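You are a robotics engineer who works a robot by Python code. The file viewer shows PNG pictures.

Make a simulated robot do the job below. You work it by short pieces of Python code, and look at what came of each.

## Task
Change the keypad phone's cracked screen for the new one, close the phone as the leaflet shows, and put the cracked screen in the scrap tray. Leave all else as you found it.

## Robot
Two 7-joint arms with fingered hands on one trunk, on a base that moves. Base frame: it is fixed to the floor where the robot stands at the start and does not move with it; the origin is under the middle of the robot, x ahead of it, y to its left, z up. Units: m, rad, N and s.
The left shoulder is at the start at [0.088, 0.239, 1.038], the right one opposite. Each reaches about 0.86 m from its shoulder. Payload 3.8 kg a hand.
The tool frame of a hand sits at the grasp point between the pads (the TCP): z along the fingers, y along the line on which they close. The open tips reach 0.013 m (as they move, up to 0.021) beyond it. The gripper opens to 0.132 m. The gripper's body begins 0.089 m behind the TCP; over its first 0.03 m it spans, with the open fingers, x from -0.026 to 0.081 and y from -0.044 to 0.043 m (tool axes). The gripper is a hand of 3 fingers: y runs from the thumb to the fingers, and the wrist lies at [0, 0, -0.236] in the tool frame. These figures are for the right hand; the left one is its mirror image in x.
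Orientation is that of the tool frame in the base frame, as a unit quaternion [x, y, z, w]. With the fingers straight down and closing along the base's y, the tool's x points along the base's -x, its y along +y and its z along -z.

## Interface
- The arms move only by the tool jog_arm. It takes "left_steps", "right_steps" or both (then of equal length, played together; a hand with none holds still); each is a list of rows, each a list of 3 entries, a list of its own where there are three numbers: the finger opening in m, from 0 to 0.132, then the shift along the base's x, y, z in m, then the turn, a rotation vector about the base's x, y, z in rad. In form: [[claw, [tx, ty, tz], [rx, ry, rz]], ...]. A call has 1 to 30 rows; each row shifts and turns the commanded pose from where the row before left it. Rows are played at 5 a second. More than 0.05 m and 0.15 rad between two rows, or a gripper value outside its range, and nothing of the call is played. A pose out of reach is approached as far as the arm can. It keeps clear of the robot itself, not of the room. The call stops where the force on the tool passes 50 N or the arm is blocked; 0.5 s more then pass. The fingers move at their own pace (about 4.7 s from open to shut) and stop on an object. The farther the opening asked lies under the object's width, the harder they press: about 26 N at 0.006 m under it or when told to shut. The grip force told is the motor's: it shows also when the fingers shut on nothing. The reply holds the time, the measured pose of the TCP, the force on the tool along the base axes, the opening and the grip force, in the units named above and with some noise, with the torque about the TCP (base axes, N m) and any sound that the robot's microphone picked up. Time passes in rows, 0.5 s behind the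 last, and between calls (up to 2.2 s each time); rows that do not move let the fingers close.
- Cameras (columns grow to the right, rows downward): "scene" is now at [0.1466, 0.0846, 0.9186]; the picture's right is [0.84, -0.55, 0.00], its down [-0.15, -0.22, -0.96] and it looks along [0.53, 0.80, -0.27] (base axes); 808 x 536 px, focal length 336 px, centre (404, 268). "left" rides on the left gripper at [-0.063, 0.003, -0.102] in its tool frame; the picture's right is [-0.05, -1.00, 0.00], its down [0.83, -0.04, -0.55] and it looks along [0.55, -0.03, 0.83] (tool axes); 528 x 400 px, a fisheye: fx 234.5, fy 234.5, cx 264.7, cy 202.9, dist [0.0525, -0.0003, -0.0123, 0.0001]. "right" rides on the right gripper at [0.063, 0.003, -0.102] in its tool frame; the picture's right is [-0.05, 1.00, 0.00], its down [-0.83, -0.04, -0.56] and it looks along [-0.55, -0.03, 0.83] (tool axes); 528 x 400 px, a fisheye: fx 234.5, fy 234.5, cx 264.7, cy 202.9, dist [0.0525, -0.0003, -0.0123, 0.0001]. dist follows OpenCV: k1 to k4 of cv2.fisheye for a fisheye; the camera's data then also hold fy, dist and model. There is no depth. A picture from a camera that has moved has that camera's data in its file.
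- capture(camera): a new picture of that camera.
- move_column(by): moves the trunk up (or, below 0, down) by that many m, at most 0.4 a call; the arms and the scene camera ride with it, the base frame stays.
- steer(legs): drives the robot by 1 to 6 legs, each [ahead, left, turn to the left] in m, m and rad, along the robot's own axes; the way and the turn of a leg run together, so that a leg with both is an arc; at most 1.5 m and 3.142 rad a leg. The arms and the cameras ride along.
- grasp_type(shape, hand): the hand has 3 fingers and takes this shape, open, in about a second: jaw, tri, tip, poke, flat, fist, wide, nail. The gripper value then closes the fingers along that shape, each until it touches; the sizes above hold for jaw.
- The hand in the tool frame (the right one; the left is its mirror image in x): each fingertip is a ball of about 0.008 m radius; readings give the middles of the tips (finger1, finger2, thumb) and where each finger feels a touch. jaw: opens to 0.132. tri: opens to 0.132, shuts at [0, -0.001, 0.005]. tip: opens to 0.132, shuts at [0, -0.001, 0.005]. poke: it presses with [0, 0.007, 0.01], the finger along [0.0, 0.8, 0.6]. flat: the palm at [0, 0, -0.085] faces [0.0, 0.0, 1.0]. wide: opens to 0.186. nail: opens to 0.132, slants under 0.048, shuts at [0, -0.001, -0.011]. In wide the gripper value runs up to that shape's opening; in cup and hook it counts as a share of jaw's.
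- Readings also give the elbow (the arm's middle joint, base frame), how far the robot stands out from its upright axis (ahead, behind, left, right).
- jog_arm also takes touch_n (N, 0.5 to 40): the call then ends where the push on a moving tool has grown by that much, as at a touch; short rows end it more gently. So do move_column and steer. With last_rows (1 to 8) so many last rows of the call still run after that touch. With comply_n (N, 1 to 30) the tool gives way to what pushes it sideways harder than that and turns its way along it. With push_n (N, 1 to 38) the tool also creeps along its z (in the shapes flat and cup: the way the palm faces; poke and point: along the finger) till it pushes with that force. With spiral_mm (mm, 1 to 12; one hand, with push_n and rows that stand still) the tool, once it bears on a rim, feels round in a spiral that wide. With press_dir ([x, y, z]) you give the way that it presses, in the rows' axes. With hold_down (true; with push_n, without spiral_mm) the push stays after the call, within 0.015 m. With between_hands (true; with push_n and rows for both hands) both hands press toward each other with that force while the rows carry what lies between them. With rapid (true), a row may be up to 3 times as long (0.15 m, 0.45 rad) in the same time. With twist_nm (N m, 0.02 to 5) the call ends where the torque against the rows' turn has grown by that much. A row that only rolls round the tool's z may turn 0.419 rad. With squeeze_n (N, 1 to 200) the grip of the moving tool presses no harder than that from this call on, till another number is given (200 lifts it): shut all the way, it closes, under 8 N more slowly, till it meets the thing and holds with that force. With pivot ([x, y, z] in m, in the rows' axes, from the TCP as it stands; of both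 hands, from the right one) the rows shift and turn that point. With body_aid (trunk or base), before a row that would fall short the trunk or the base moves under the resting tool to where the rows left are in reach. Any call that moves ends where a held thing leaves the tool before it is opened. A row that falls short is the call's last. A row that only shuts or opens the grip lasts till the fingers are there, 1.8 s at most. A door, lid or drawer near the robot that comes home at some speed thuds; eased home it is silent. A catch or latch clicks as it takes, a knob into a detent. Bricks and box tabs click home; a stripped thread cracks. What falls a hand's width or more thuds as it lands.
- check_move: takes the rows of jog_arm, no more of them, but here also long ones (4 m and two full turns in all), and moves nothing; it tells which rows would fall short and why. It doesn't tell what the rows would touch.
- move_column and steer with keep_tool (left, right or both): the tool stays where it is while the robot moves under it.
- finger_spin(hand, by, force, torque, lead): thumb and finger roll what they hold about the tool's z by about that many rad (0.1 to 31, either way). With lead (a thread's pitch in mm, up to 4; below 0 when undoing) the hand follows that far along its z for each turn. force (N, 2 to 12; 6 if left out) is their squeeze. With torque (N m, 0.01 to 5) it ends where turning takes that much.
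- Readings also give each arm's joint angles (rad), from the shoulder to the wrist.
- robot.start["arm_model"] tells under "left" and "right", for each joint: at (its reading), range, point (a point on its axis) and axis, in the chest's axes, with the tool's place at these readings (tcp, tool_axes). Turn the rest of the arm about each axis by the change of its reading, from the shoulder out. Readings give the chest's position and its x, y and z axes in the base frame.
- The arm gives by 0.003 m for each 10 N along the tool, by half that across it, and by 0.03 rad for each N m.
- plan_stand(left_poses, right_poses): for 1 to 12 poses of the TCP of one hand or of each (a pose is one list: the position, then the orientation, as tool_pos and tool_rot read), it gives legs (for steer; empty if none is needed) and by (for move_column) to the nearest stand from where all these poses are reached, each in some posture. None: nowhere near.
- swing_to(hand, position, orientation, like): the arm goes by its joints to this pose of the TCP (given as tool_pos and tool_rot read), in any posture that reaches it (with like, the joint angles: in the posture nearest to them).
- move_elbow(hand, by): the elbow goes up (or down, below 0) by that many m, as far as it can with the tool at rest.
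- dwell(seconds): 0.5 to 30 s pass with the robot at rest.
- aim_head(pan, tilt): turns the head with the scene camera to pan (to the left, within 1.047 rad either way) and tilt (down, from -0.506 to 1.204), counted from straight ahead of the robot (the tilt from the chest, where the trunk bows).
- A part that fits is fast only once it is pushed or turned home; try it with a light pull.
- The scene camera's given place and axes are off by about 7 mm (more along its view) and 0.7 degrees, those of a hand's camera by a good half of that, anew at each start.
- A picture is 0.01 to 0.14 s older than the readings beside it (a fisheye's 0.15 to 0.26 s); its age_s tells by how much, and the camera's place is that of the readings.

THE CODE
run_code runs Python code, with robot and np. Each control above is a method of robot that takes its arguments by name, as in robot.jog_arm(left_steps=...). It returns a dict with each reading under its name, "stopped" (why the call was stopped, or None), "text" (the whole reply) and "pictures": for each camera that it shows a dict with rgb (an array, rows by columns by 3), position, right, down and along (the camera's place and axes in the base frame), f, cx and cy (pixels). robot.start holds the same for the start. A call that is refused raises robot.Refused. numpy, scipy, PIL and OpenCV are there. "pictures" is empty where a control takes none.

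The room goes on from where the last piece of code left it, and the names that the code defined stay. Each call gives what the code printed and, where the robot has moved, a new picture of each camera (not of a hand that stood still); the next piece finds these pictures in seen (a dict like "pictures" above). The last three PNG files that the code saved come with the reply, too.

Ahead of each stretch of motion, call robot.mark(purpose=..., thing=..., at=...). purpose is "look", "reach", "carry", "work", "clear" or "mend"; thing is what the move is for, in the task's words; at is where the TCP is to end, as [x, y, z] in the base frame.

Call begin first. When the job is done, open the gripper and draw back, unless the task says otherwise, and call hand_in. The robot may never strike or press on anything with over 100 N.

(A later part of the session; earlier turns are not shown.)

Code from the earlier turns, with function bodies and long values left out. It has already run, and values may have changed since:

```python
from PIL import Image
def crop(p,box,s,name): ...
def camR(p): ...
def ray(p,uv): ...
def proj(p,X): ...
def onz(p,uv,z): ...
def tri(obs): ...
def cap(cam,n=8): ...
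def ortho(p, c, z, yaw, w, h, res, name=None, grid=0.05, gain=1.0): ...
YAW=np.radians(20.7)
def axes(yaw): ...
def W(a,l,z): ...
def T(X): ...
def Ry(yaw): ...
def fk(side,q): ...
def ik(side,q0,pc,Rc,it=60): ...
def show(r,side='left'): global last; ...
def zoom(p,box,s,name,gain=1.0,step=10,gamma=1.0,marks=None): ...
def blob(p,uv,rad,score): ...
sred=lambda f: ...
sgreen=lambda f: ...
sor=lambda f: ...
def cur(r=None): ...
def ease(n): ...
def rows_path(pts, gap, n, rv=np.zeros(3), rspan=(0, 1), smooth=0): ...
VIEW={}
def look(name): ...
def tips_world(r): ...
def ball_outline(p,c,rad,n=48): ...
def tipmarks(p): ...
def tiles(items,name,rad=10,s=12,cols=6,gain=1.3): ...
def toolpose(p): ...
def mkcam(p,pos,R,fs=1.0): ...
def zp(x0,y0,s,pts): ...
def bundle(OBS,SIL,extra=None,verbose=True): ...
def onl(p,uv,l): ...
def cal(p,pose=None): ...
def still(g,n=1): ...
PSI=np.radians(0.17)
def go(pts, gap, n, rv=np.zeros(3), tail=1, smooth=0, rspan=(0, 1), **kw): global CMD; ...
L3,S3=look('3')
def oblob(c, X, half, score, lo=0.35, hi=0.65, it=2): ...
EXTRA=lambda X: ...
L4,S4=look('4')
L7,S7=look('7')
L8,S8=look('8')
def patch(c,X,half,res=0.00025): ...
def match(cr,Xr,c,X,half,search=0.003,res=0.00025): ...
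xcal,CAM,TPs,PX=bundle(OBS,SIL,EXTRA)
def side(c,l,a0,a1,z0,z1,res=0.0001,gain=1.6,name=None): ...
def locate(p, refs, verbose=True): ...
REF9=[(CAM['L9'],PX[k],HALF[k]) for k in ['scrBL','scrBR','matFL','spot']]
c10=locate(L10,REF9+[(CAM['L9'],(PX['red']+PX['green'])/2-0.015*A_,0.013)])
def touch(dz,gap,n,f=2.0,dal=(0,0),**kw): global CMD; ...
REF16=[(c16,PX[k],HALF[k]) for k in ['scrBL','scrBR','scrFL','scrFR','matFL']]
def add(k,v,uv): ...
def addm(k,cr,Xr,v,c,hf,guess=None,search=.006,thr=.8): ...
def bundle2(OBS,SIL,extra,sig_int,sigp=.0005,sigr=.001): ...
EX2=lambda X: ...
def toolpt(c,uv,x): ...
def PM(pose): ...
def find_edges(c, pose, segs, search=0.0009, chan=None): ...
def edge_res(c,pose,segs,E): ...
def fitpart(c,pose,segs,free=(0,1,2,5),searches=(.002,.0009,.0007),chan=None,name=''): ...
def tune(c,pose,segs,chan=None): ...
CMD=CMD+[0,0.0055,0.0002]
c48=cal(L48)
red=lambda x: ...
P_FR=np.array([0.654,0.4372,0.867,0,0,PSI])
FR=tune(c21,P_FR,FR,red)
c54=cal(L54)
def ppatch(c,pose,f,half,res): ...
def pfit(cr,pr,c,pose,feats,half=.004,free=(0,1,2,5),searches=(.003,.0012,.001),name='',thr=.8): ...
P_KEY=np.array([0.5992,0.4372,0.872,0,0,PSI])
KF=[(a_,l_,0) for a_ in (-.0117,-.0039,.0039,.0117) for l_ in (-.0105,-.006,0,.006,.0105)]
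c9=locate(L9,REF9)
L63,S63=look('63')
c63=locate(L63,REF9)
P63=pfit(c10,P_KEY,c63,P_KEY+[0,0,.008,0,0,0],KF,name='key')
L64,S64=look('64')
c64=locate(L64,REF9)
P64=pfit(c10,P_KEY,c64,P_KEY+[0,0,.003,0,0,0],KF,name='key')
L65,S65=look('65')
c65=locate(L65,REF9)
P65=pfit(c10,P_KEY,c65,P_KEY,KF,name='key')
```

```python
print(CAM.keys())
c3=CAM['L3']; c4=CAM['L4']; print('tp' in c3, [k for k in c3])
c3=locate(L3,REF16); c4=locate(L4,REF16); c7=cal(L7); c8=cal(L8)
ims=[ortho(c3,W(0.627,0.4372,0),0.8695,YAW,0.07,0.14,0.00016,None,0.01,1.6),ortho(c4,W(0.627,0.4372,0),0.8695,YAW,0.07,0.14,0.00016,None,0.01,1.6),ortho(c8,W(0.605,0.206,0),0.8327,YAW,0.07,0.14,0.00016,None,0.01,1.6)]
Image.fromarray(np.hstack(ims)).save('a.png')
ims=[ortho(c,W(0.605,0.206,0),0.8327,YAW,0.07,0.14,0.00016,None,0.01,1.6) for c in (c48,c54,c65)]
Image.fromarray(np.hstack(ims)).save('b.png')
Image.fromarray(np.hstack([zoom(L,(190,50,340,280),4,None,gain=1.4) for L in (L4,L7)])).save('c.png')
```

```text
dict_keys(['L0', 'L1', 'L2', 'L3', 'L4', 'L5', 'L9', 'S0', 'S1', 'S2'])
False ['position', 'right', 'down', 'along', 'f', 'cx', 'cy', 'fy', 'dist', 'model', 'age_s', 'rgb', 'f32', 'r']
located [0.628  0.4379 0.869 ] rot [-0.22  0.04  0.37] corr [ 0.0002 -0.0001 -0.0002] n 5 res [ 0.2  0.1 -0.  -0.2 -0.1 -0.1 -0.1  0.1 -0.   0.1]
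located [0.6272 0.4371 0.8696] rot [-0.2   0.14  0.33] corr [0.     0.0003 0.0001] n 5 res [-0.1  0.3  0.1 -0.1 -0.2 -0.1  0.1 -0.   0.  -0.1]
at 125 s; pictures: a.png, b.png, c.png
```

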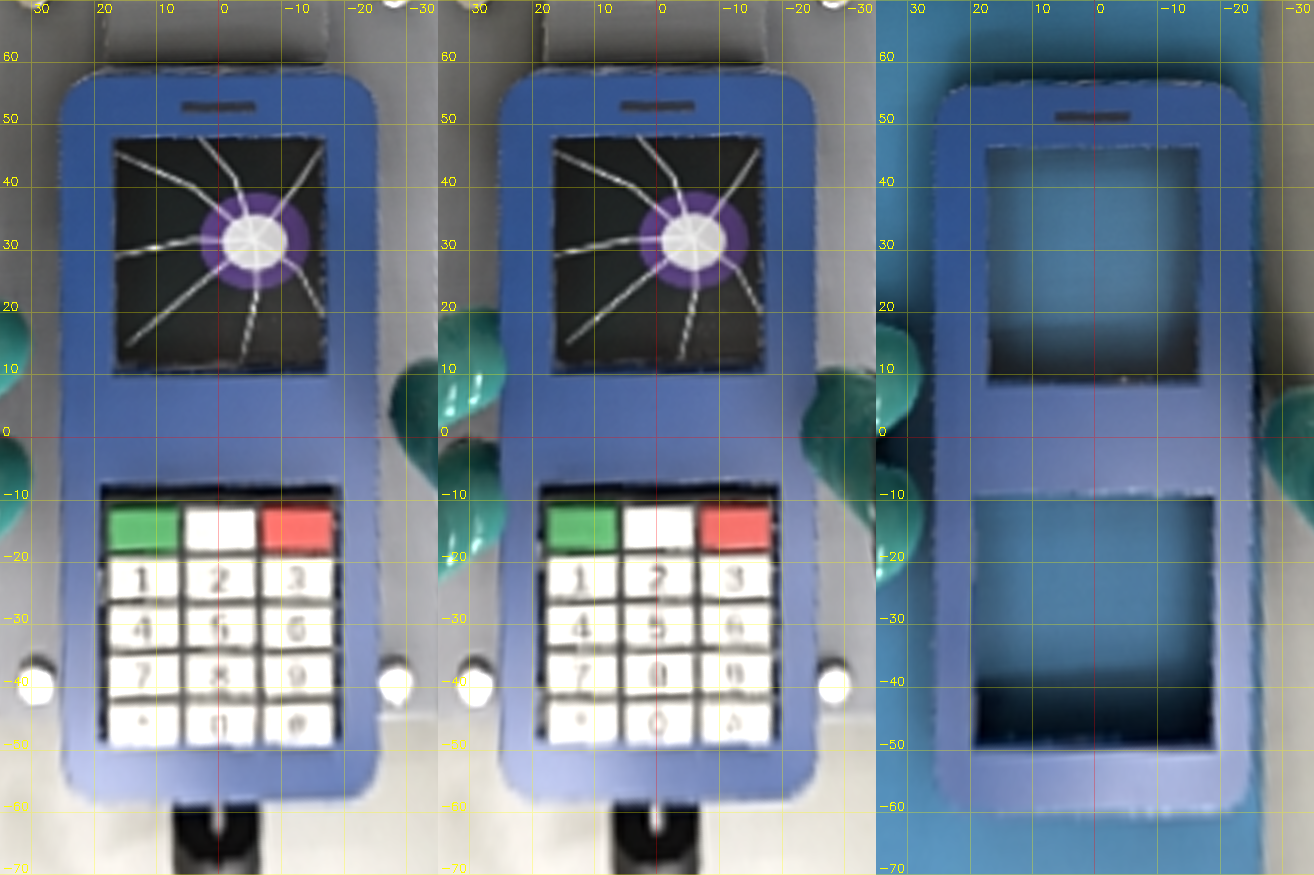

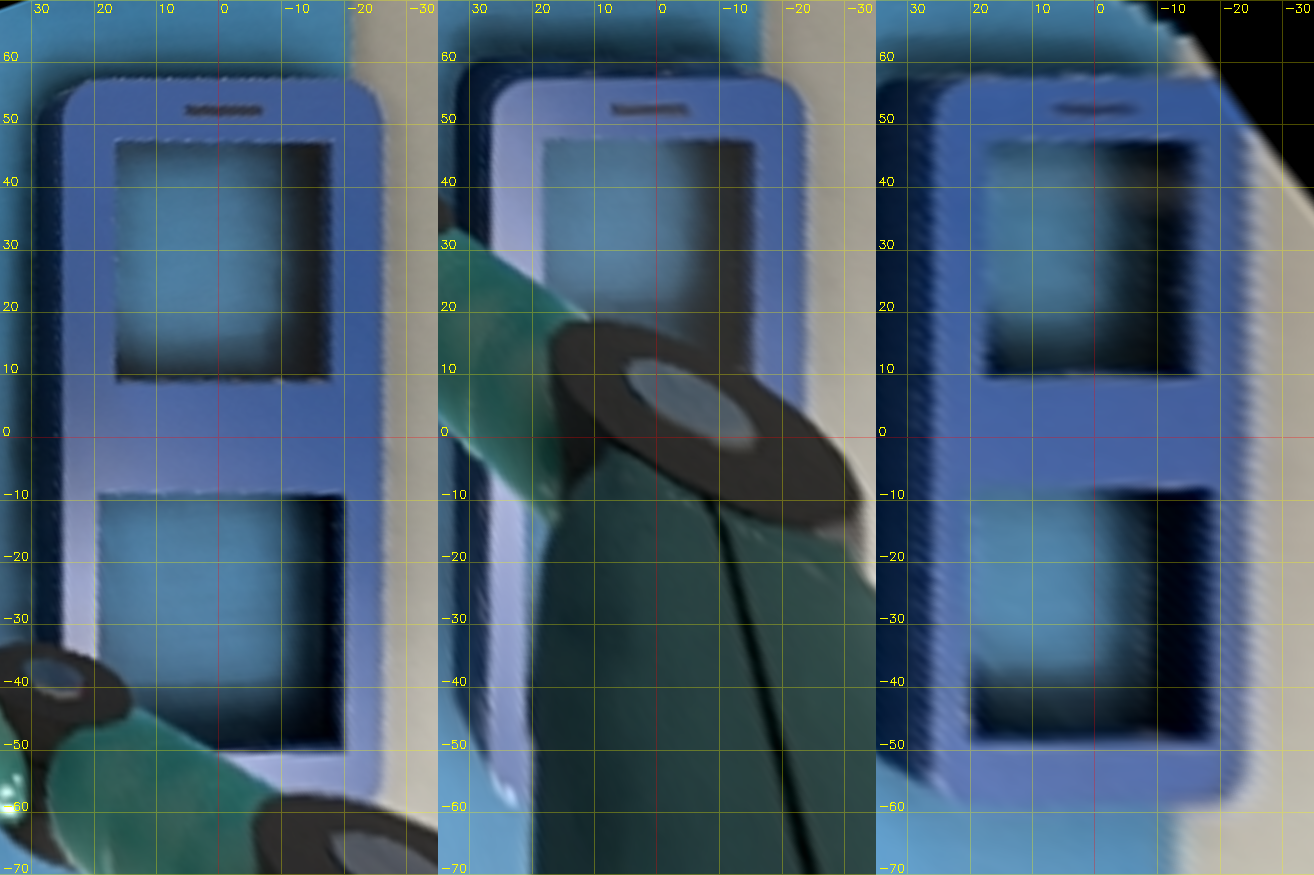

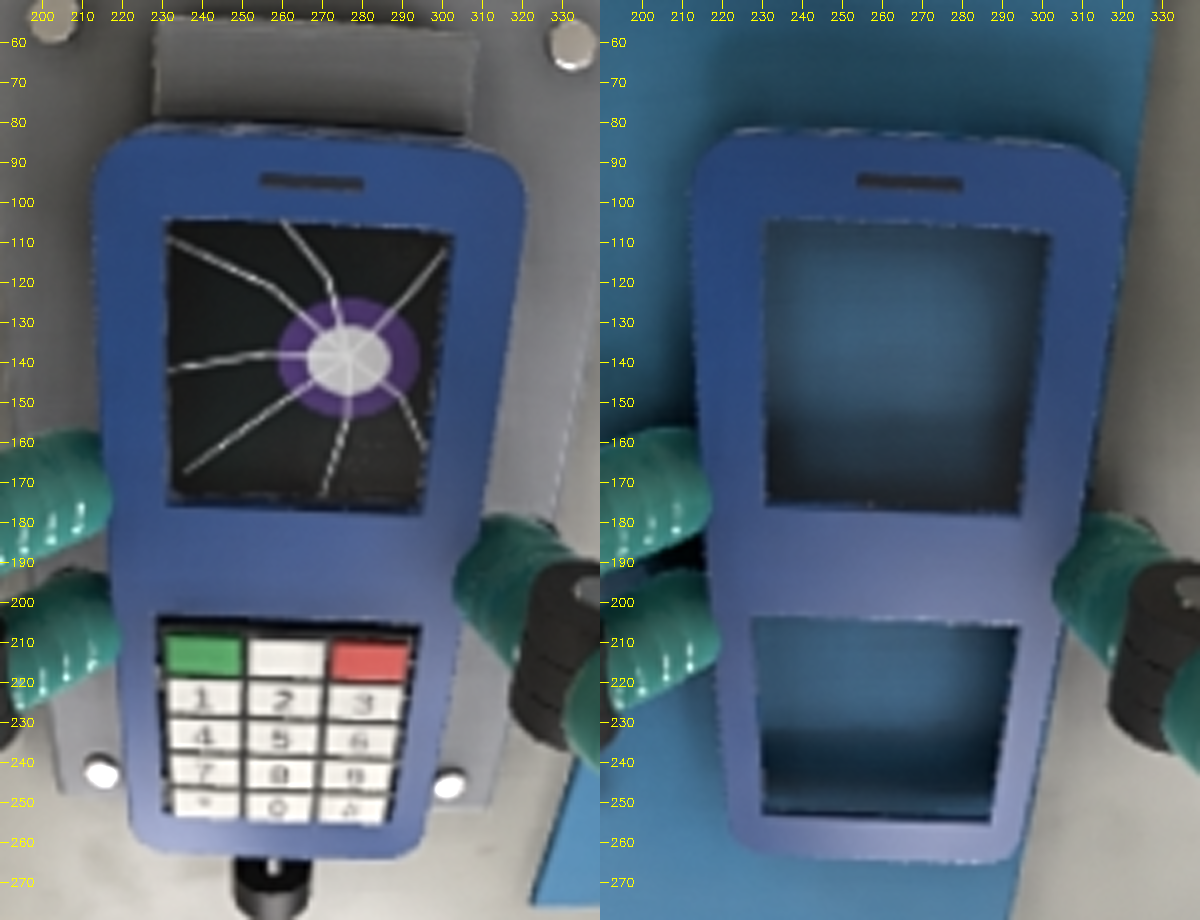

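```python
mag=lambda x:2*(x[...,0]+x[...,2]-2*x[...,1])
P_CV=np.array([0.627,0.4372,0.8695,0,0,PSI])
CV=[(1,.0168,.013,.045,1),(1,-.0172,.013,.045,-1),(0,.048,-.014,.014,1),(0,.0098,-.014,.014,-1),(0,-.0075,-.016,.016,1),(1,.019,-.046,-.020,1),(1,-.0195,-.046,-.020,-1),(0,-.0585,-.018,-.008,1),(0,-.0585,.008,.018,1)]
CV=tune(c3,P_CV,CV,mag); print([round(s[1],5) for s in CV])
for n_,c,p0 in (('3',c3,P_CV),('4',c4,P_CV),('7',c7,[0.6035,0.2065,0.837,0,0,0]),('8',c8,[0.6035,0.206,0.8327,0,0,0]),('48',c48,[0.604,0.2055,0.8327,0,0,0])):
    q=fitpart(c,p0,CV,chan=mag,name=n_); fitpart(c,q,CV,chan=mag,name=n_,free=range(6))
robot.mark(purpose='clear',thing='keypad',at=[float(x) for x in W(0.6005,0.4372,0.866)])
r=go([[0.6005,0.4372,0.8662]],0.040,2,tail=1)
robot.mark(purpose='reach',thing='front cover',at=[float(x) for x in W(0.6055,0.2055,0.826)])
g=[0.040,0.043,0.047]+[0.051]*13
r=go([[0.6005,0.4372,0.889],[0.605,0.235,0.880],[0.6055,0.2055,0.853],[0.6055,0.2055,0.8262]],g,16,tail=2,smooth=2)
L66,S66=look('66'); c66=cal(L66); P66=fitpart(c66,[0.604,0.206,0.8327,0,0,0],CV,chan=mag,name='cover'); fitpart(c66,P66,CV,chan=mag,name='cover',free=range(6))
zoom(L66,(160,60,370,290),4,'a.png',gain=1.4); zoom(S66,(420,205,560,290),8,'b.png',gain=1.3)
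Image.fromarray(np.vstack([zoom(VIEW[k][1],(305,195,395,232),12,None,gain=1.4,gamma=.8) for k in ('8','66')])).save('c.png')
```

```text
[0.01672, -0.01695, 0.0479, 0.01009, -0.0076, 0.01915, -0.01924, -0.05846, -0.05861]
3 pose [0.627  0.4372 0.8695] [0.   0.   0.19] rel tool mm [-0.98 -0.66  0.51] [ 0.22 -0.04 -0.18] res [(32, -0.01), (31, -0.0), (28, -0.01), (28, 0.0), (31, 0.01), (26, 0.01), (26, 0.02), (10, 0.02), (10, -0.04)]
3 pose [0.627  0.4372 0.8696] [ 0.09 -0.01  0.18] rel tool mm [-0.97 -0.66  0.52] [ 0.31 -0.05 -0.19] res [(32, -0.01), (31, 0.0), (28, -0.01), (28, -0.0), (31, 0.01), (26, 0.0), (26, 0.01), (10, -0.0), (10, 0.01)]
4 pose [0.627  0.4371 0.8692] [0.   0.   0.14] rel tool mm [-0.2  -0.   -0.43] [ 0.2  -0.14 -0.18] res [(32, -0.02), (32, 0.02), (28, 0.05), (27, -0.19), (32, -0.07), (26, 0.11), (26, 0.0), (10, 0.05), (10, 0.04)]
4 pose [0.6271 0.4371 0.8694] [ 0.4  -0.13  0.09] rel tool mm [-0.14 -0.01 -0.24] [ 0.6  -0.27 -0.24] res [(32, -0.04), (32, 0.07), (28, 0.04), (27, -0.15), (32, -0.02), (26, 0.06), (26, -0.01), (10, -0.01), (10, 0.08)]
7 pose [0.604  0.2067 0.8376] [0.   0.   0.19] rel tool mm [-0.    0.22  0.23] [-0.1   0.2  -0.14] res [(32, 0.06), (32, -0.16), (28, -0.0), (27, 0.02), (32, 0.03), (26, -0.06), (26, 0.08), (8, 0.01), (8, -0.02)]
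7 pose [0.6041 0.2067 0.8377] [-0.07 -0.11  0.18] rel tool mm [0.04 0.23 0.33] [-0.17  0.09 -0.15] res [(32, 0.06), (32, -0.13), (28, -0.0), (27, 0.06), (32, 0.03), (26, -0.08), (26, 0.1), (8, -0.01), (10, -0.03)]
8 pose [0.6037 0.2064 0.8331] [0.   0.   0.04] rel tool mm [-0.41  0.02 -4.34] [-0.08  0.2  -0.3 ] res [(32, 0.05), (32, -0.1), (28, -0.08), (27, 0.06), (32, 0.13), (26, -0.03), (26, 0.05), (10, -0.2), (9, 0.15)]
8 pose [0.6037 0.2064 0.8331] [-0.53 -0.04  0.06] rel tool mm [-0.42  0.04 -4.35] [-0.61  0.17 -0.28] res [(32, 0.04), (32, -0.1), (28, -0.06), (27, 0.06), (32, 0.14), (26, -0.02), (26, 0.06), (10, -0.12), (10, -0.02)]
48 pose [0.6041 0.2068 0.8342] [ 0.    0.   -0.01] rel tool mm [ 38.1  -79.84   2.89] [ 0.04  0.06 -2.6 ] res [(32, 0.01), (32, -0.01), (28, 0.02), (28, -0.02), (32, 0.02), (14, -0.04), (26, -0.02)]
48 pose [0.6041 0.2068 0.8342] [-0.07 -0.07  0.02] rel tool mm [ 38.09 -79.89   2.82] [-0.03 -0.01 -2.57] res [(32, 0.01), (32, -0.04), (28, 0.01), (28, -0.02), (32, 0.02), (14, -0.05), (26, -0.05)]
t 126.3 stop None T [0.599  0.4376 0.8664] rot(deg,T) [-0.04 -0.23 -0.19] F [-0.7 -0.2 -0.5] M [-0.02  0.02 -0.01] gap 0.0368 grip 0.0 elbow [0.34 0.48 1.24]
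    left joints allow a turn about the tool's z of [1.745, -4.538]
   cmd [0.6005 0.4372 0.8662] tips [[-0.0121, 0.0284, -0.0108], [0.0122, 0.028, -0.0106], [0.0002, -0.029, -0.0118]]
t 130.0 stop None T [0.6041 0.2052 0.8254] rot(deg,T) [ 0.09 -0.13 -0.19] F [0.2 0.3 0. ] M [-0.03 -0.01 -0.03] gap 0.0498 grip 0.1 elbow [0.45 0.41 1.23]
    left_mean force [-0.11, 0.04, 0.19]
    right_mean force [-0.05, 0.32, 0.08]
    left joints allow a turn about the tool's z of [2.443, -3.665]
   cmd [0.6055 0.2055 0.8262] tips [[-0.012, 0.0331, -0.0092], [0.012, 0.0326, -0.0088], [-0.0003, -0.0337, -0.0102]]
cover pose [0.6039 0.2069 0.8321] [0.   0.   0.05] rel tool mm [-0.33  1.87  6.74] [-0.1   0.1   0.26] res [(32, 0.12), (32, -0.15), (28, -0.02), (28, 0.01), (32, -0.02), (26, -0.03), (26, 0.04), (8, 0.04), (10, 0.12)]
cover pose [0.604  0.2069 0.8323] [ 0.06 -0.31  0.06] rel tool mm [-0.21  1.85  7.03] [-0.04 -0.21  0.26] res [(32, 0.06), (32, -0.07), (28, -0.02), (28, 0.09), (32, 0.03), (26, -0.04), (26, 0.08), (7, -0.08), (10, -0.02)]
at 130 s; pictures: scene, left, a.png, b.png, c.png
```

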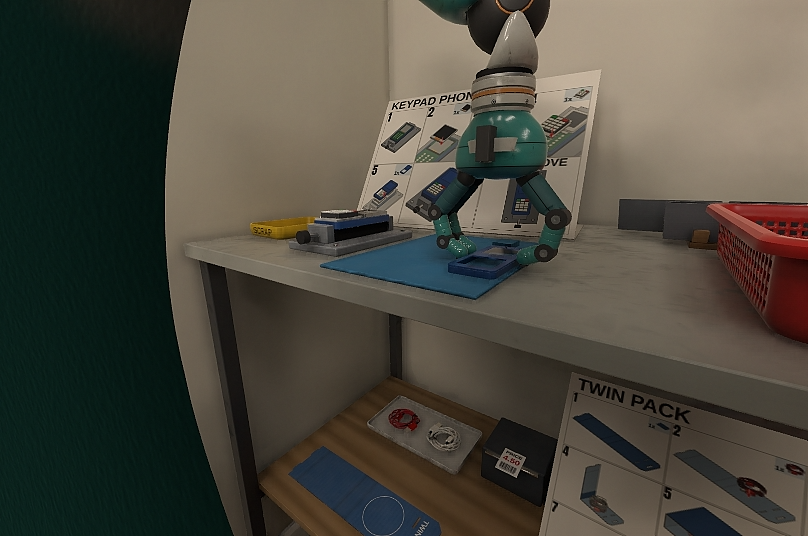

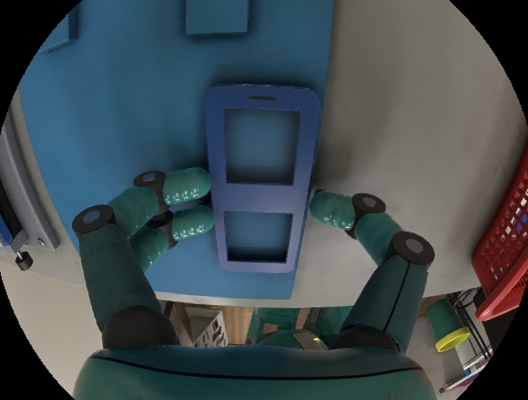

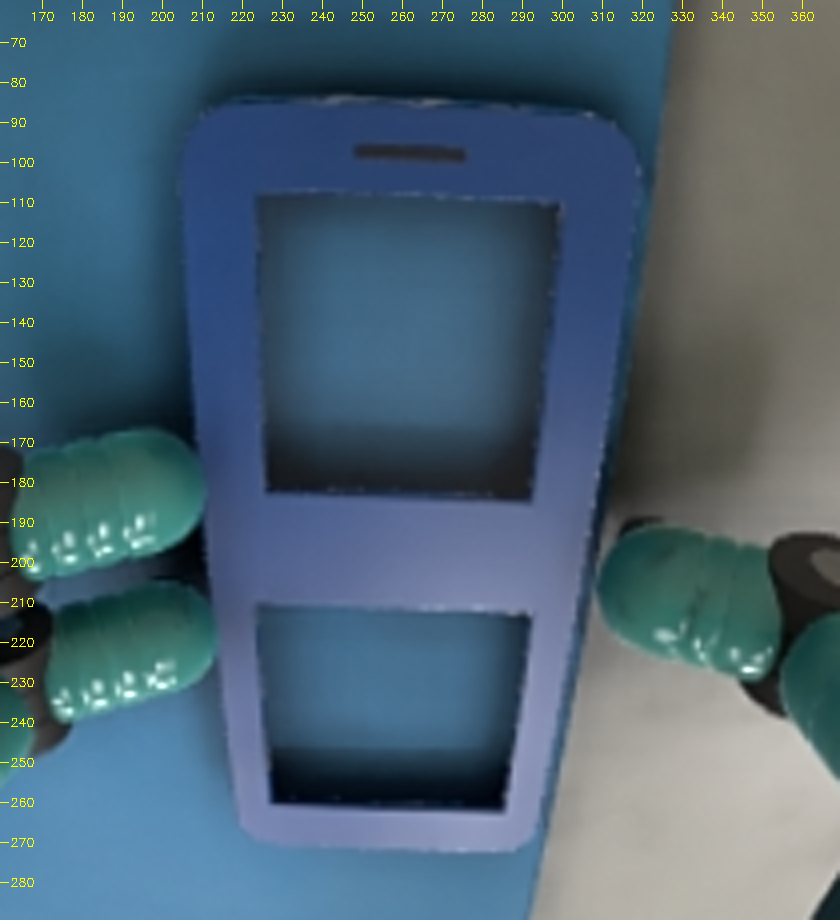

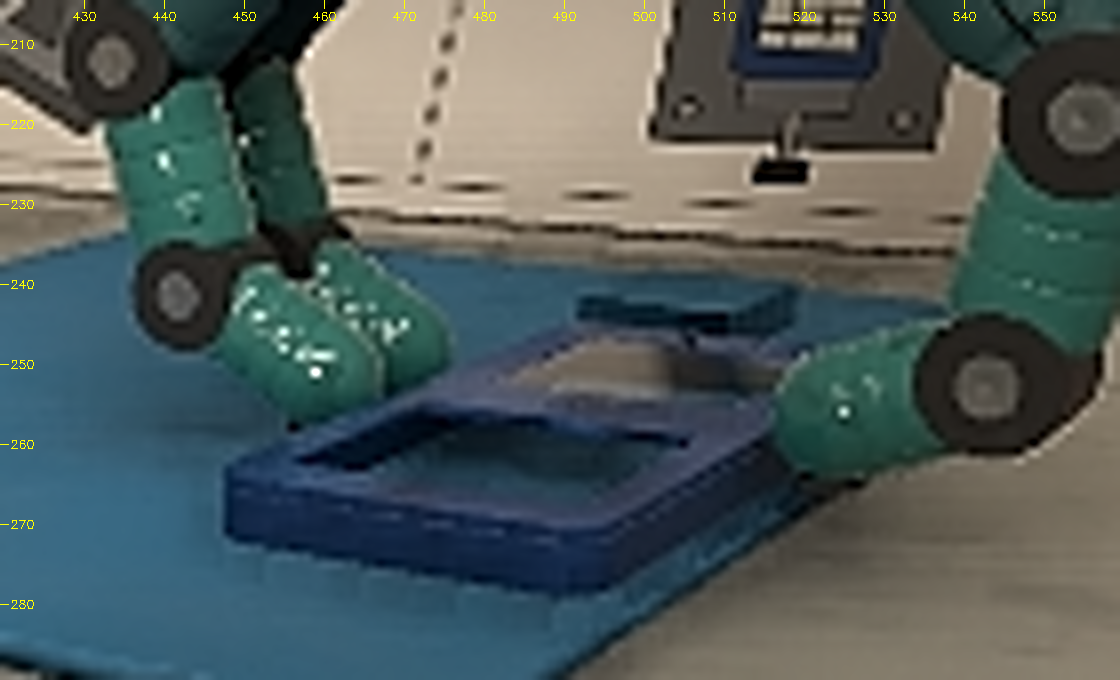

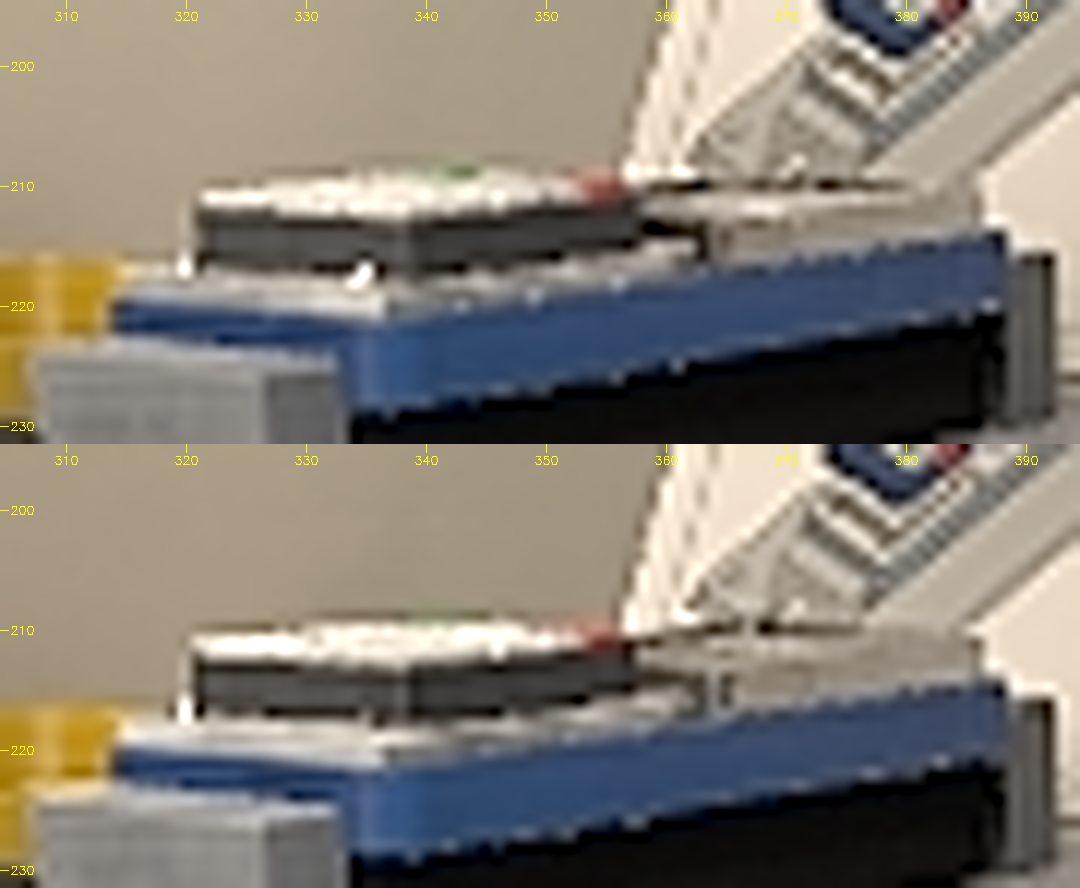

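```python
r=go([[0.6055,0.2065,0.8262]],0.036,1,tail=4,squeeze_n=10)
L67,S67=look('67'); c67=cal(L67); P67=fitpart(c67,P66,CV,chan=mag,name='cover'); fitpart(c67,P67,CV,chan=mag,name='cover',free=range(6))
zoom(L67,(160,60,370,290),4,'a.png',gain=1.4); zoom(S67,(420,205,560,290),8,'b.png',gain=1.3)
```

```text
t 131.6 stop None T [0.6054 0.2049 0.8272] rot(deg,T) [ 0.09 -0.13 -0.19] F [-0.   0.4  2.1] M [ 0.02 -0.01  0.03] gap 0.042 grip 9.8 elbow [0.45 0.41 1.23]
    left_mean force [-0.02, 0.19, 1.26]
    left_touch [[-0.0118, 0.0249, -0.0034], [0.0119, 0.0252, -0.007], [0.0009, -0.0256, -0.0029]]
    right_mean force [-0.2, -0.15, -0.08]
    left joints allow a turn about the tool's z of [2.443, -3.665]
   cmd [0.6055 0.2065 0.8262] tips [[-0.012, 0.0295, -0.0102], [0.0119, 0.0298, -0.0113], [-0.0005, -0.0322, -0.0116]]
cover pose [0.6048 0.2058 0.8335] [ 0.    0.   -0.03] rel tool mm [-0.28  0.2   7.02] [-0.09  0.04  0.19] res [(32, 0.03), (32, -0.08), (28, -0.02), (28, 0.03), (32, 0.02), (26, -0.03), (26, 0.02), (10, -0.49), (10, 0.17)]
cover pose [0.6048 0.2059 0.8334] [-0.83  0.14 -0.02] rel tool mm [-0.28  0.24  7.01] [-0.92  0.18  0.2 ] res [(32, 0.03), (32, -0.09), (28, -0.03), (28, 0.06), (32, 0.06), (26, -0.04), (26, 0.04), (10, -0.08), (10, 0.07)]
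at 132 s; pictures: scene, left, a.png, b.png
```

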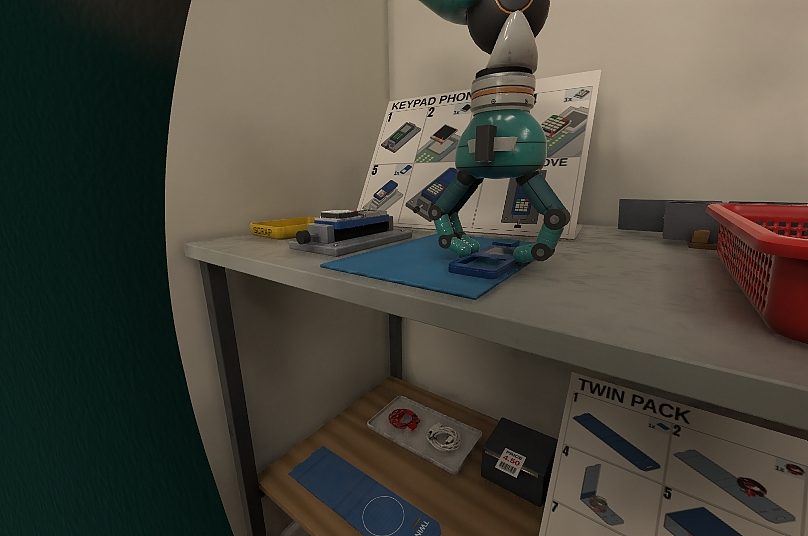

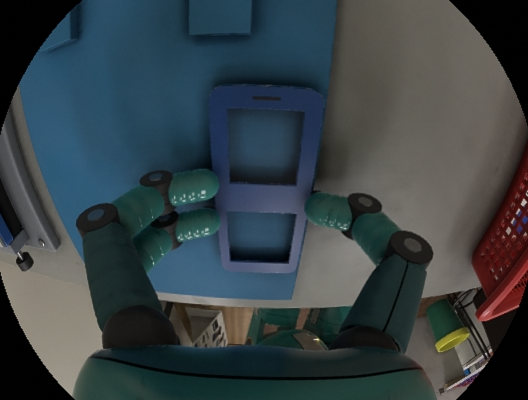

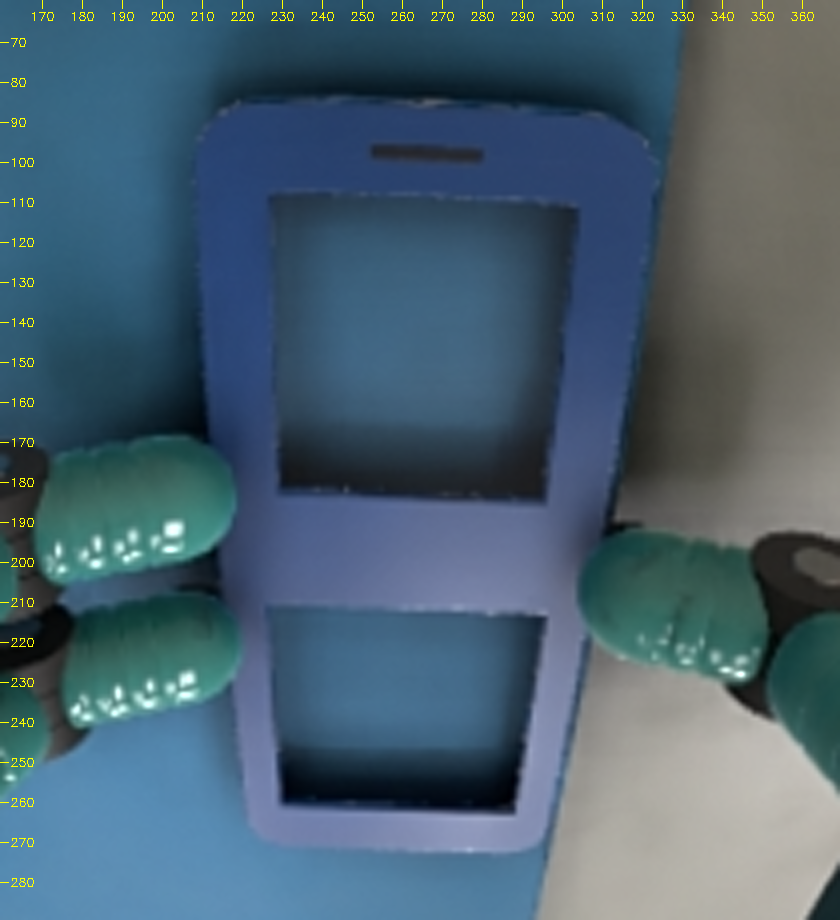

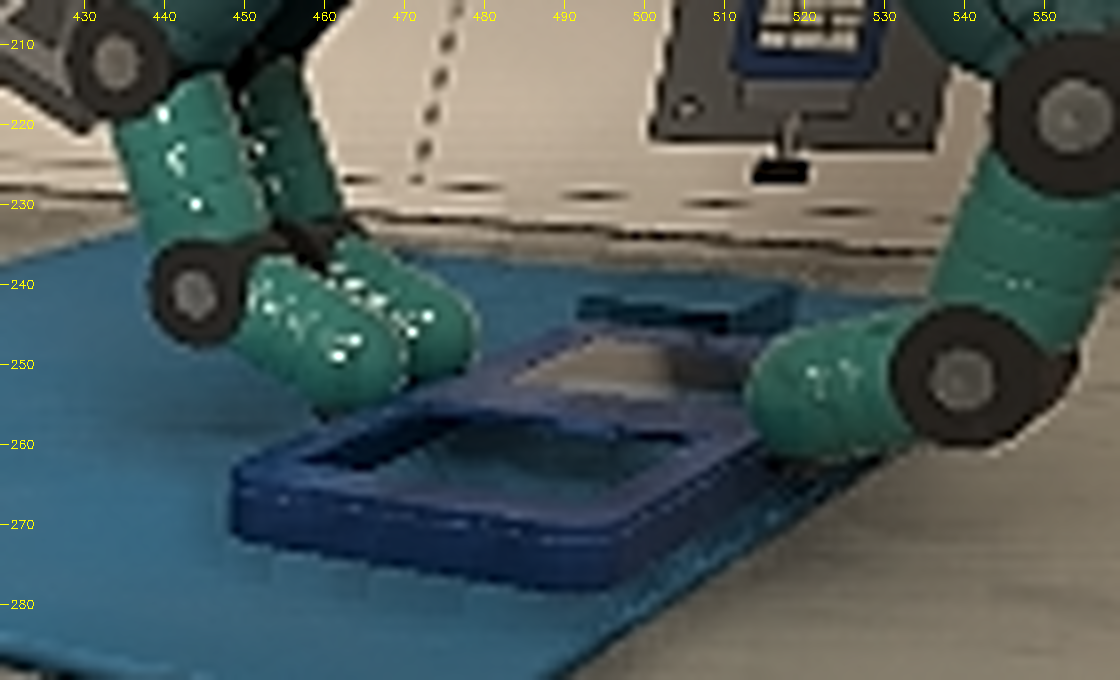

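```python
robot.mark(purpose='carry',thing='front cover',at=[float(x) for x in W(0.628,0.4369,0.863)])
r=go([[0.6055,0.2065,0.856],[0.612,0.275,0.890],[0.628,0.4369,0.893],[0.628,0.4369,0.8770]],0.036,18,tail=2,smooth=2)
L68,S68=look('68'); c68=locate(L68,REF16); P68=fitpart(c68,P_CV+[0,0,.014,0,0,0],CV,chan=mag,name='cover'); P68=fitpart(c68,P68,CV,chan=mag,name='cover',free=range(6))
zoom(L68,(160,40,370,290),4,'a.png',gain=1.3); zoom(S68,(285,170,420,262),7,'b.png',gain=1.2)
```

```text
t 135.7 stop None T [0.6268 0.4367 0.8768] rot(deg,T) [-0.02 -0.11 -0.19] F [ 0.9 -0.  -0.8] M [ 0.02 -0.02 -0.01] gap 0.0414 grip 10.2 elbow [0.36 0.48 1.23]
    left_mean force [-0.65, -0.58, -0.64]
    left_touch [[-0.0117, 0.0256, -0.0036], [0.0115, 0.0253, -0.0042], [-0.0006, -0.027, -0.0023]]
    right_mean force [0.17, 0.01, 0.63]
    left joints allow a turn about the tool's z of [1.745, -4.538]
   cmd [0.628  0.4369 0.877 ] tips [[-0.012, 0.0295, -0.0102], [0.012, 0.0292, -0.011], [0.001, -0.0314, -0.0112]]
located [0.6272 0.4367 0.8772] rot [-0.07 -0.04 -0.14] corr [ 0.     -0.0004  0.0009] n 4 res [-0.   0.1 -0.  -0.3  0.5  0.  -0.1  0.2]
cover pose [0.6263 0.4372 0.8831] [0.   0.   0.34] rel tool mm [-0.95  0.54  5.87] [0.07 0.04 0.48] res [(32, 0.04), (11, -0.49), (28, 0.04), (27, -0.13), (22, -0.2), (26, -0.23), (26, 0.07), (1, 0.68), (1, 0.68)]
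cover pose [0.6269 0.4371 0.8841] [-1.55 -2.2   0.03] rel tool mm [-0.31  0.44  6.94] [-1.48 -2.17  0.18] res [(32, 0.03), (32, -0.09), (28, 0.0), (28, -0.01), (27, 0.04), (26, -0.12), (26, 0.06), (9, 0.01), (7, -0.23)]
at 136 s; pictures: scene, left, a.png, b.png
```

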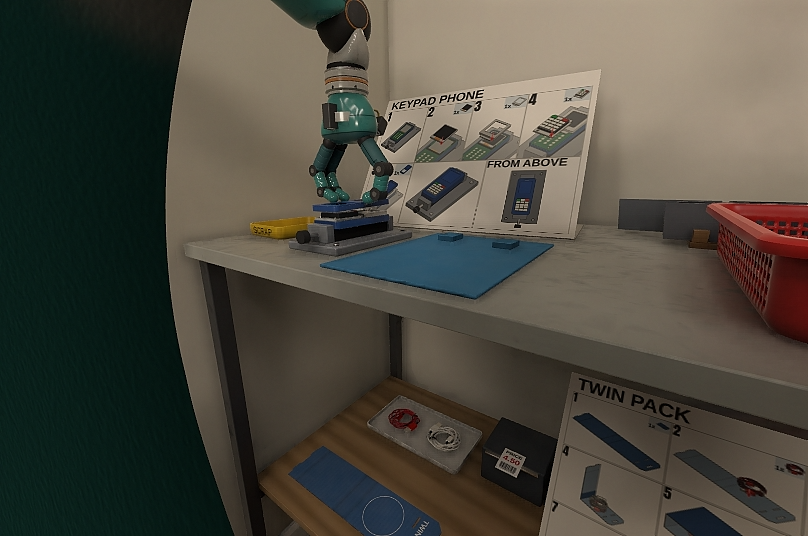

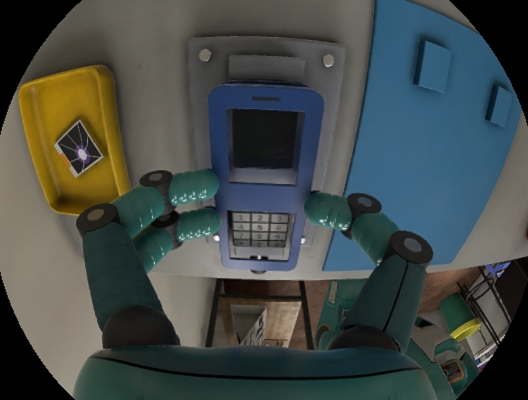

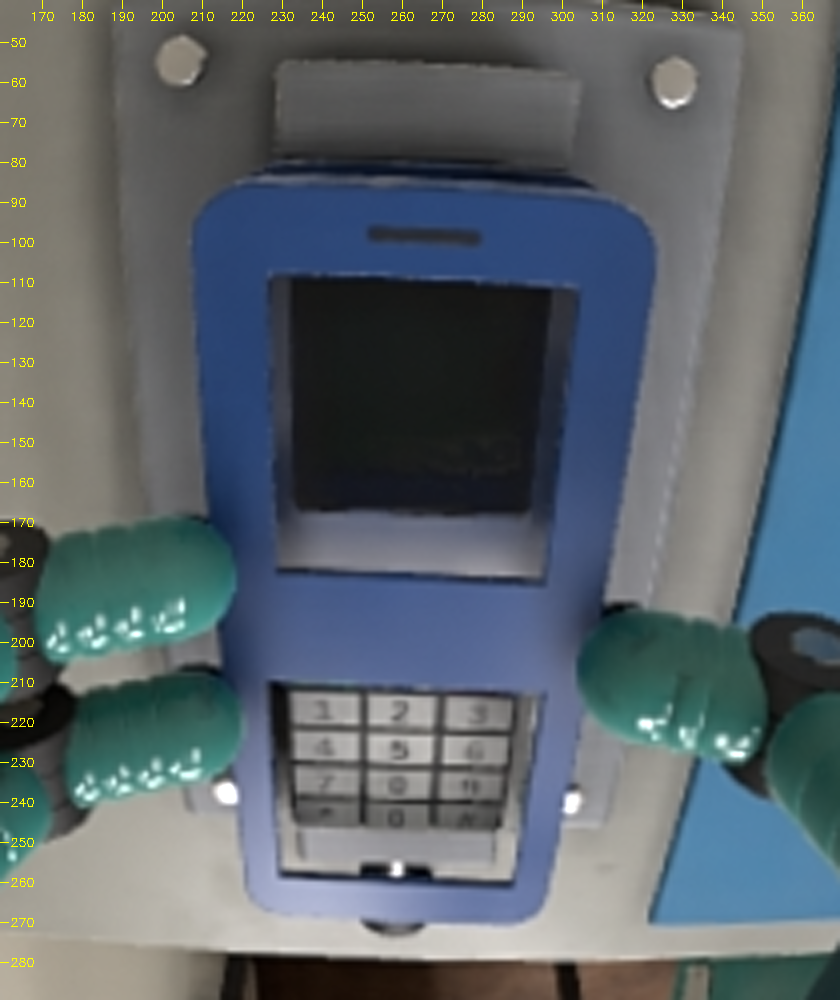

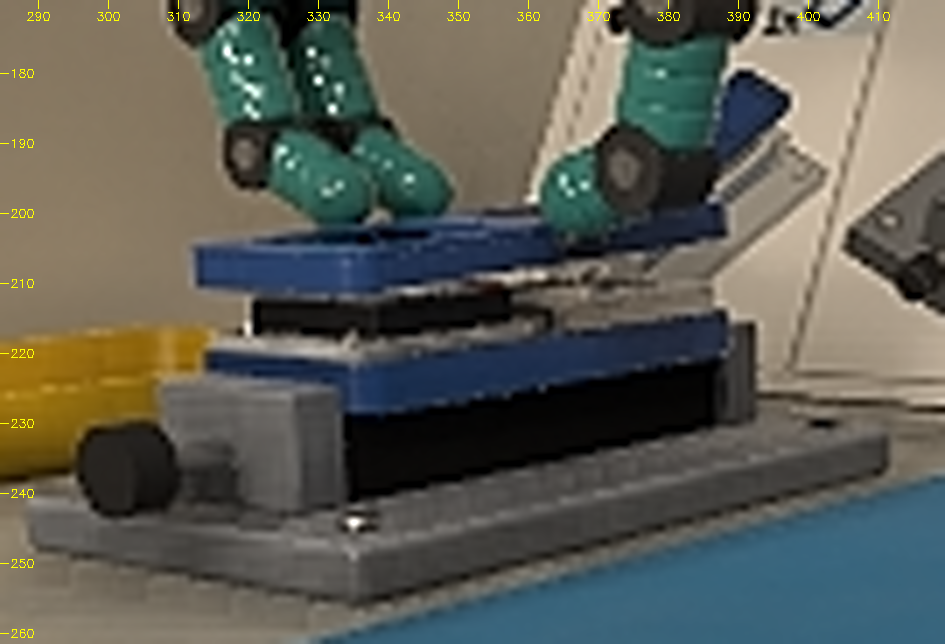

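```python
r=go([CMD+[-0.0002,0.0003,-0.0055]],0.036,3,rv=W(np.radians(1.5),np.radians(2.2),np.radians(0.1)),tail=2)
L69,S69=look('69'); c69=locate(L69,REF16); P69=fitpart(c69,P_CV+[0,0,.009,0,0,0],CV,chan=mag,name='cover'); P69=fitpart(c69,P69,CV,chan=mag,name='cover',free=range(6))
zoom(L69,(160,40,370,290),4,'a.png',gain=1.3); zoom(S69,(285,170,420,262),7,'b.png',gain=1.2)
```

```text
t 136.8 stop None T [0.6271 0.4372 0.873 ] rot(deg,T) [ 1.65  2.03 -0.06] F [-0.7  0.2 -0.3] M [-0.05  0.01 -0.01] gap 0.0414 grip 9.8 elbow [0.36 0.48 1.22]
    left_mean force [-0.19, -0.09, -0.09]
    left_touch [[-0.0121, 0.0251, -0.0025], [0.0108, 0.0251, -0.0046], [-0.0002, -0.026, -0.0028]]
    right_mean force [-0.3, 0.14, 0.17]
    left joints allow a turn about the tool's z of [1.745, -4.538]
   cmd [0.6278 0.4372 0.8715] tips [[-0.012, 0.0295, -0.0102], [0.012, 0.0292, -0.011], [0.001, -0.0314, -0.0112]]
located [0.6268 0.4371 0.8719] rot [ 1.63  2.07 -0.09] corr [-0.0003  0.0004 -0.0003] n 5 res [ 0.1  0.1 -0.  -0.2  1.3 -0.1 -0.5  0.2 -0.   0.1]
cover pose [0.6267 0.4373 0.8788] [0.   0.   0.08] rel tool mm [-0.13  0.28  6.87] [-1.63 -2.07  0.17] res [(32, 0.05), (31, -0.05), (28, 0.01), (28, -0.12), (21, 0.26), (26, -0.09), (26, 0.06), (10, 0.09), (8, -0.34)]
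cover pose [0.6268 0.4373 0.8788] [ 1.15 -0.04  0.07] rel tool mm [-0.1   0.21  6.96] [-0.47 -2.11  0.16] res [(32, 0.04), (31, -0.05), (28, 0.0), (28, -0.08), (21, 0.38), (26, -0.1), (26, 0.05), (7, 0.01), (10, -0.2)]
at 137 s; pictures: scene, left, a.png, b.png
```

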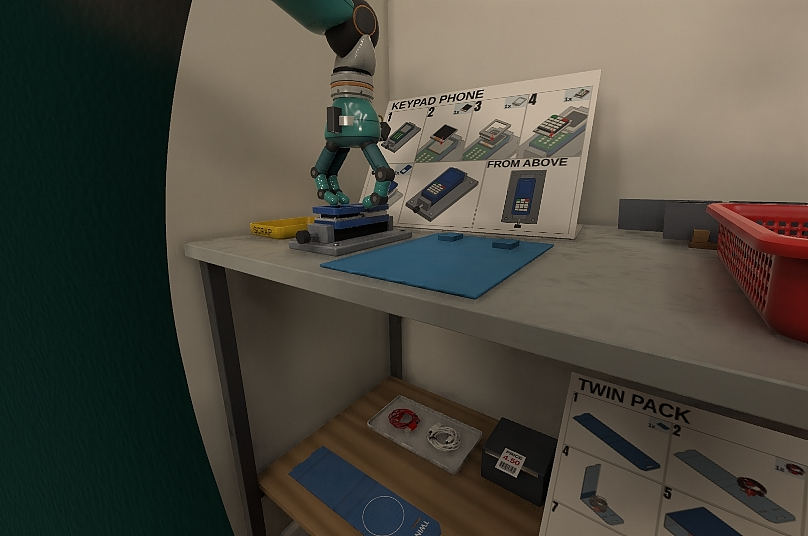

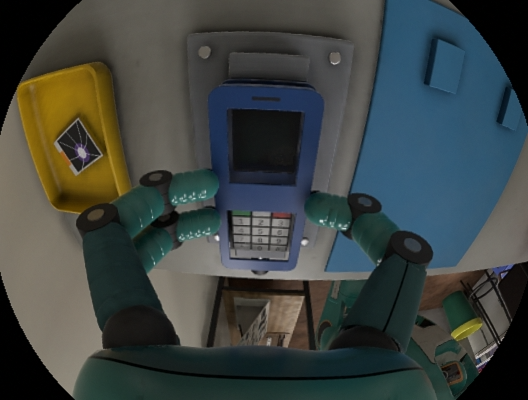

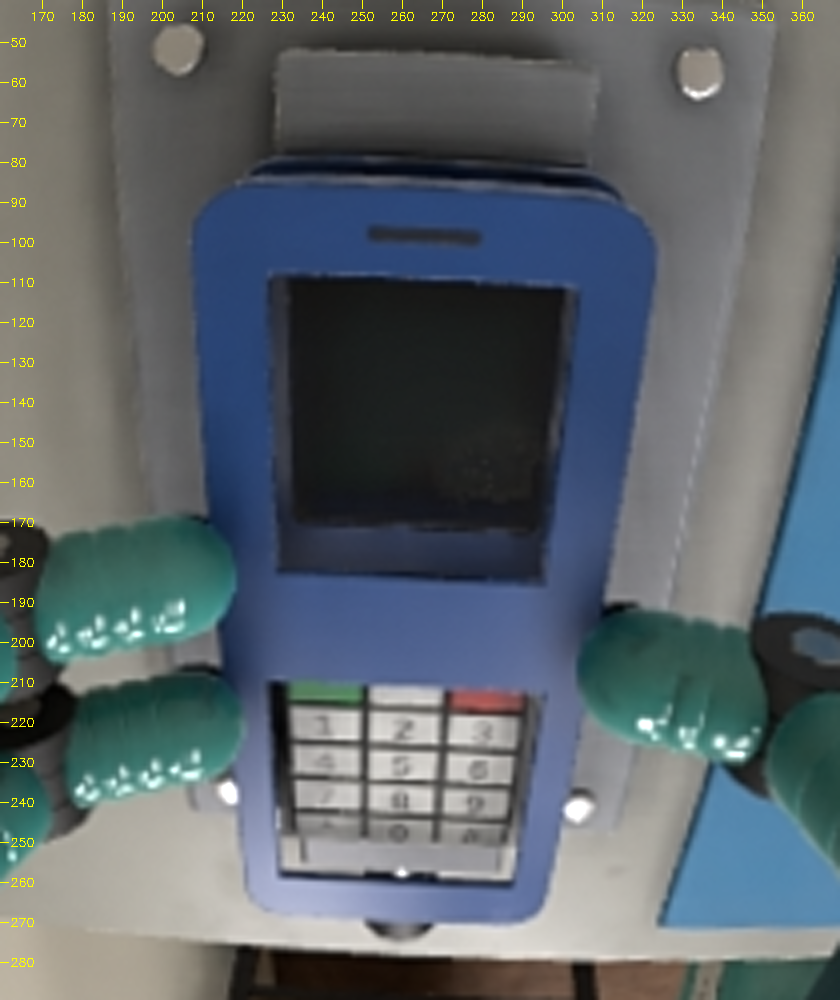

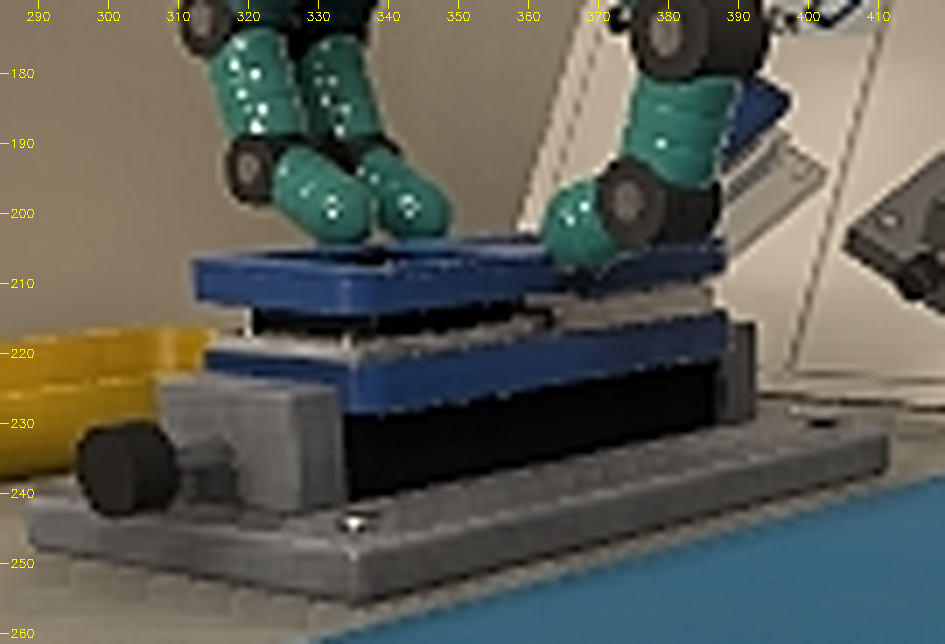

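```python
r=go([[0.6279,0.4371,0.8635]],0.036,6,tail=2,touch_n=3)
L70,S70=look('70'); c70=locate(L70,REF16); P70=fitpart(c70,np.r_[T(c70['tp'][0])+[0,0.0002,.0069],0,0,0],CV,chan=mag,name='cover'); P70=fitpart(c70,P70,CV,chan=mag,name='cover',free=range(6))
zoom(L70,(160,40,370,290),4,'a.png',gain=1.3); zoom(S70,(285,170,420,262),7,'b.png',gain=1.2)
```

```text
t 138.6 stop None T [0.6268 0.4364 0.8649] rot(deg,T) [ 1.65  2.03 -0.06] F [ 0.1 -0.5  0.9] M [-0.04 -0.02  0.01] gap 0.0414 grip 10.0 elbow [0.36 0.48 1.22]
    left_mean force [0.45, -0.22, 0.8]
    left_touch [[-0.0108, 0.0251, -0.0031], [0.0119, 0.025, -0.0037], [0.0001, -0.0265, -0.003]]
    right_mean force [-0.17, -0.16, -0.23]
    left joints allow a turn about the tool's z of [1.745, -4.538]
   cmd [0.6279 0.4371 0.8635] tips [[-0.012, 0.0295, -0.0102], [0.012, 0.0292, -0.011], [0.001, -0.0314, -0.0112]]
located [0.6268 0.4369 0.864 ] rot [ 1.66  2.11 -0.08] corr [ 0.0005  0.0006 -0.0004] n 5 res [ 0.   0.2  0.  -0.4  0.1 -0.  -0.  -0.  -0.1  0.1]
cover pose [0.6266 0.437  0.8706] [0.   0.   0.17] rel tool mm [-0.24  0.18  6.63] [-1.66 -2.11  0.25] res [(32, -0.03), (32, 0.05), (28, 0.09), (28, -0.24), (27, 0.03), (26, -0.11), (26, 0.23), (10, 0.06), (6, -0.43)]
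cover pose [0.6265 0.437  0.8705] [1.55 0.3  0.18] rel tool mm [-0.3   0.1   6.54] [-0.12 -1.81  0.26] res [(32, 0.01), (32, 0.02), (28, 0.04), (28, -0.24), (25, -0.07), (26, -0.13), (26, 0.24), (10, -0.01), (10, 0.0)]
at 139 s; pictures: scene, left, a.png, b.png
```

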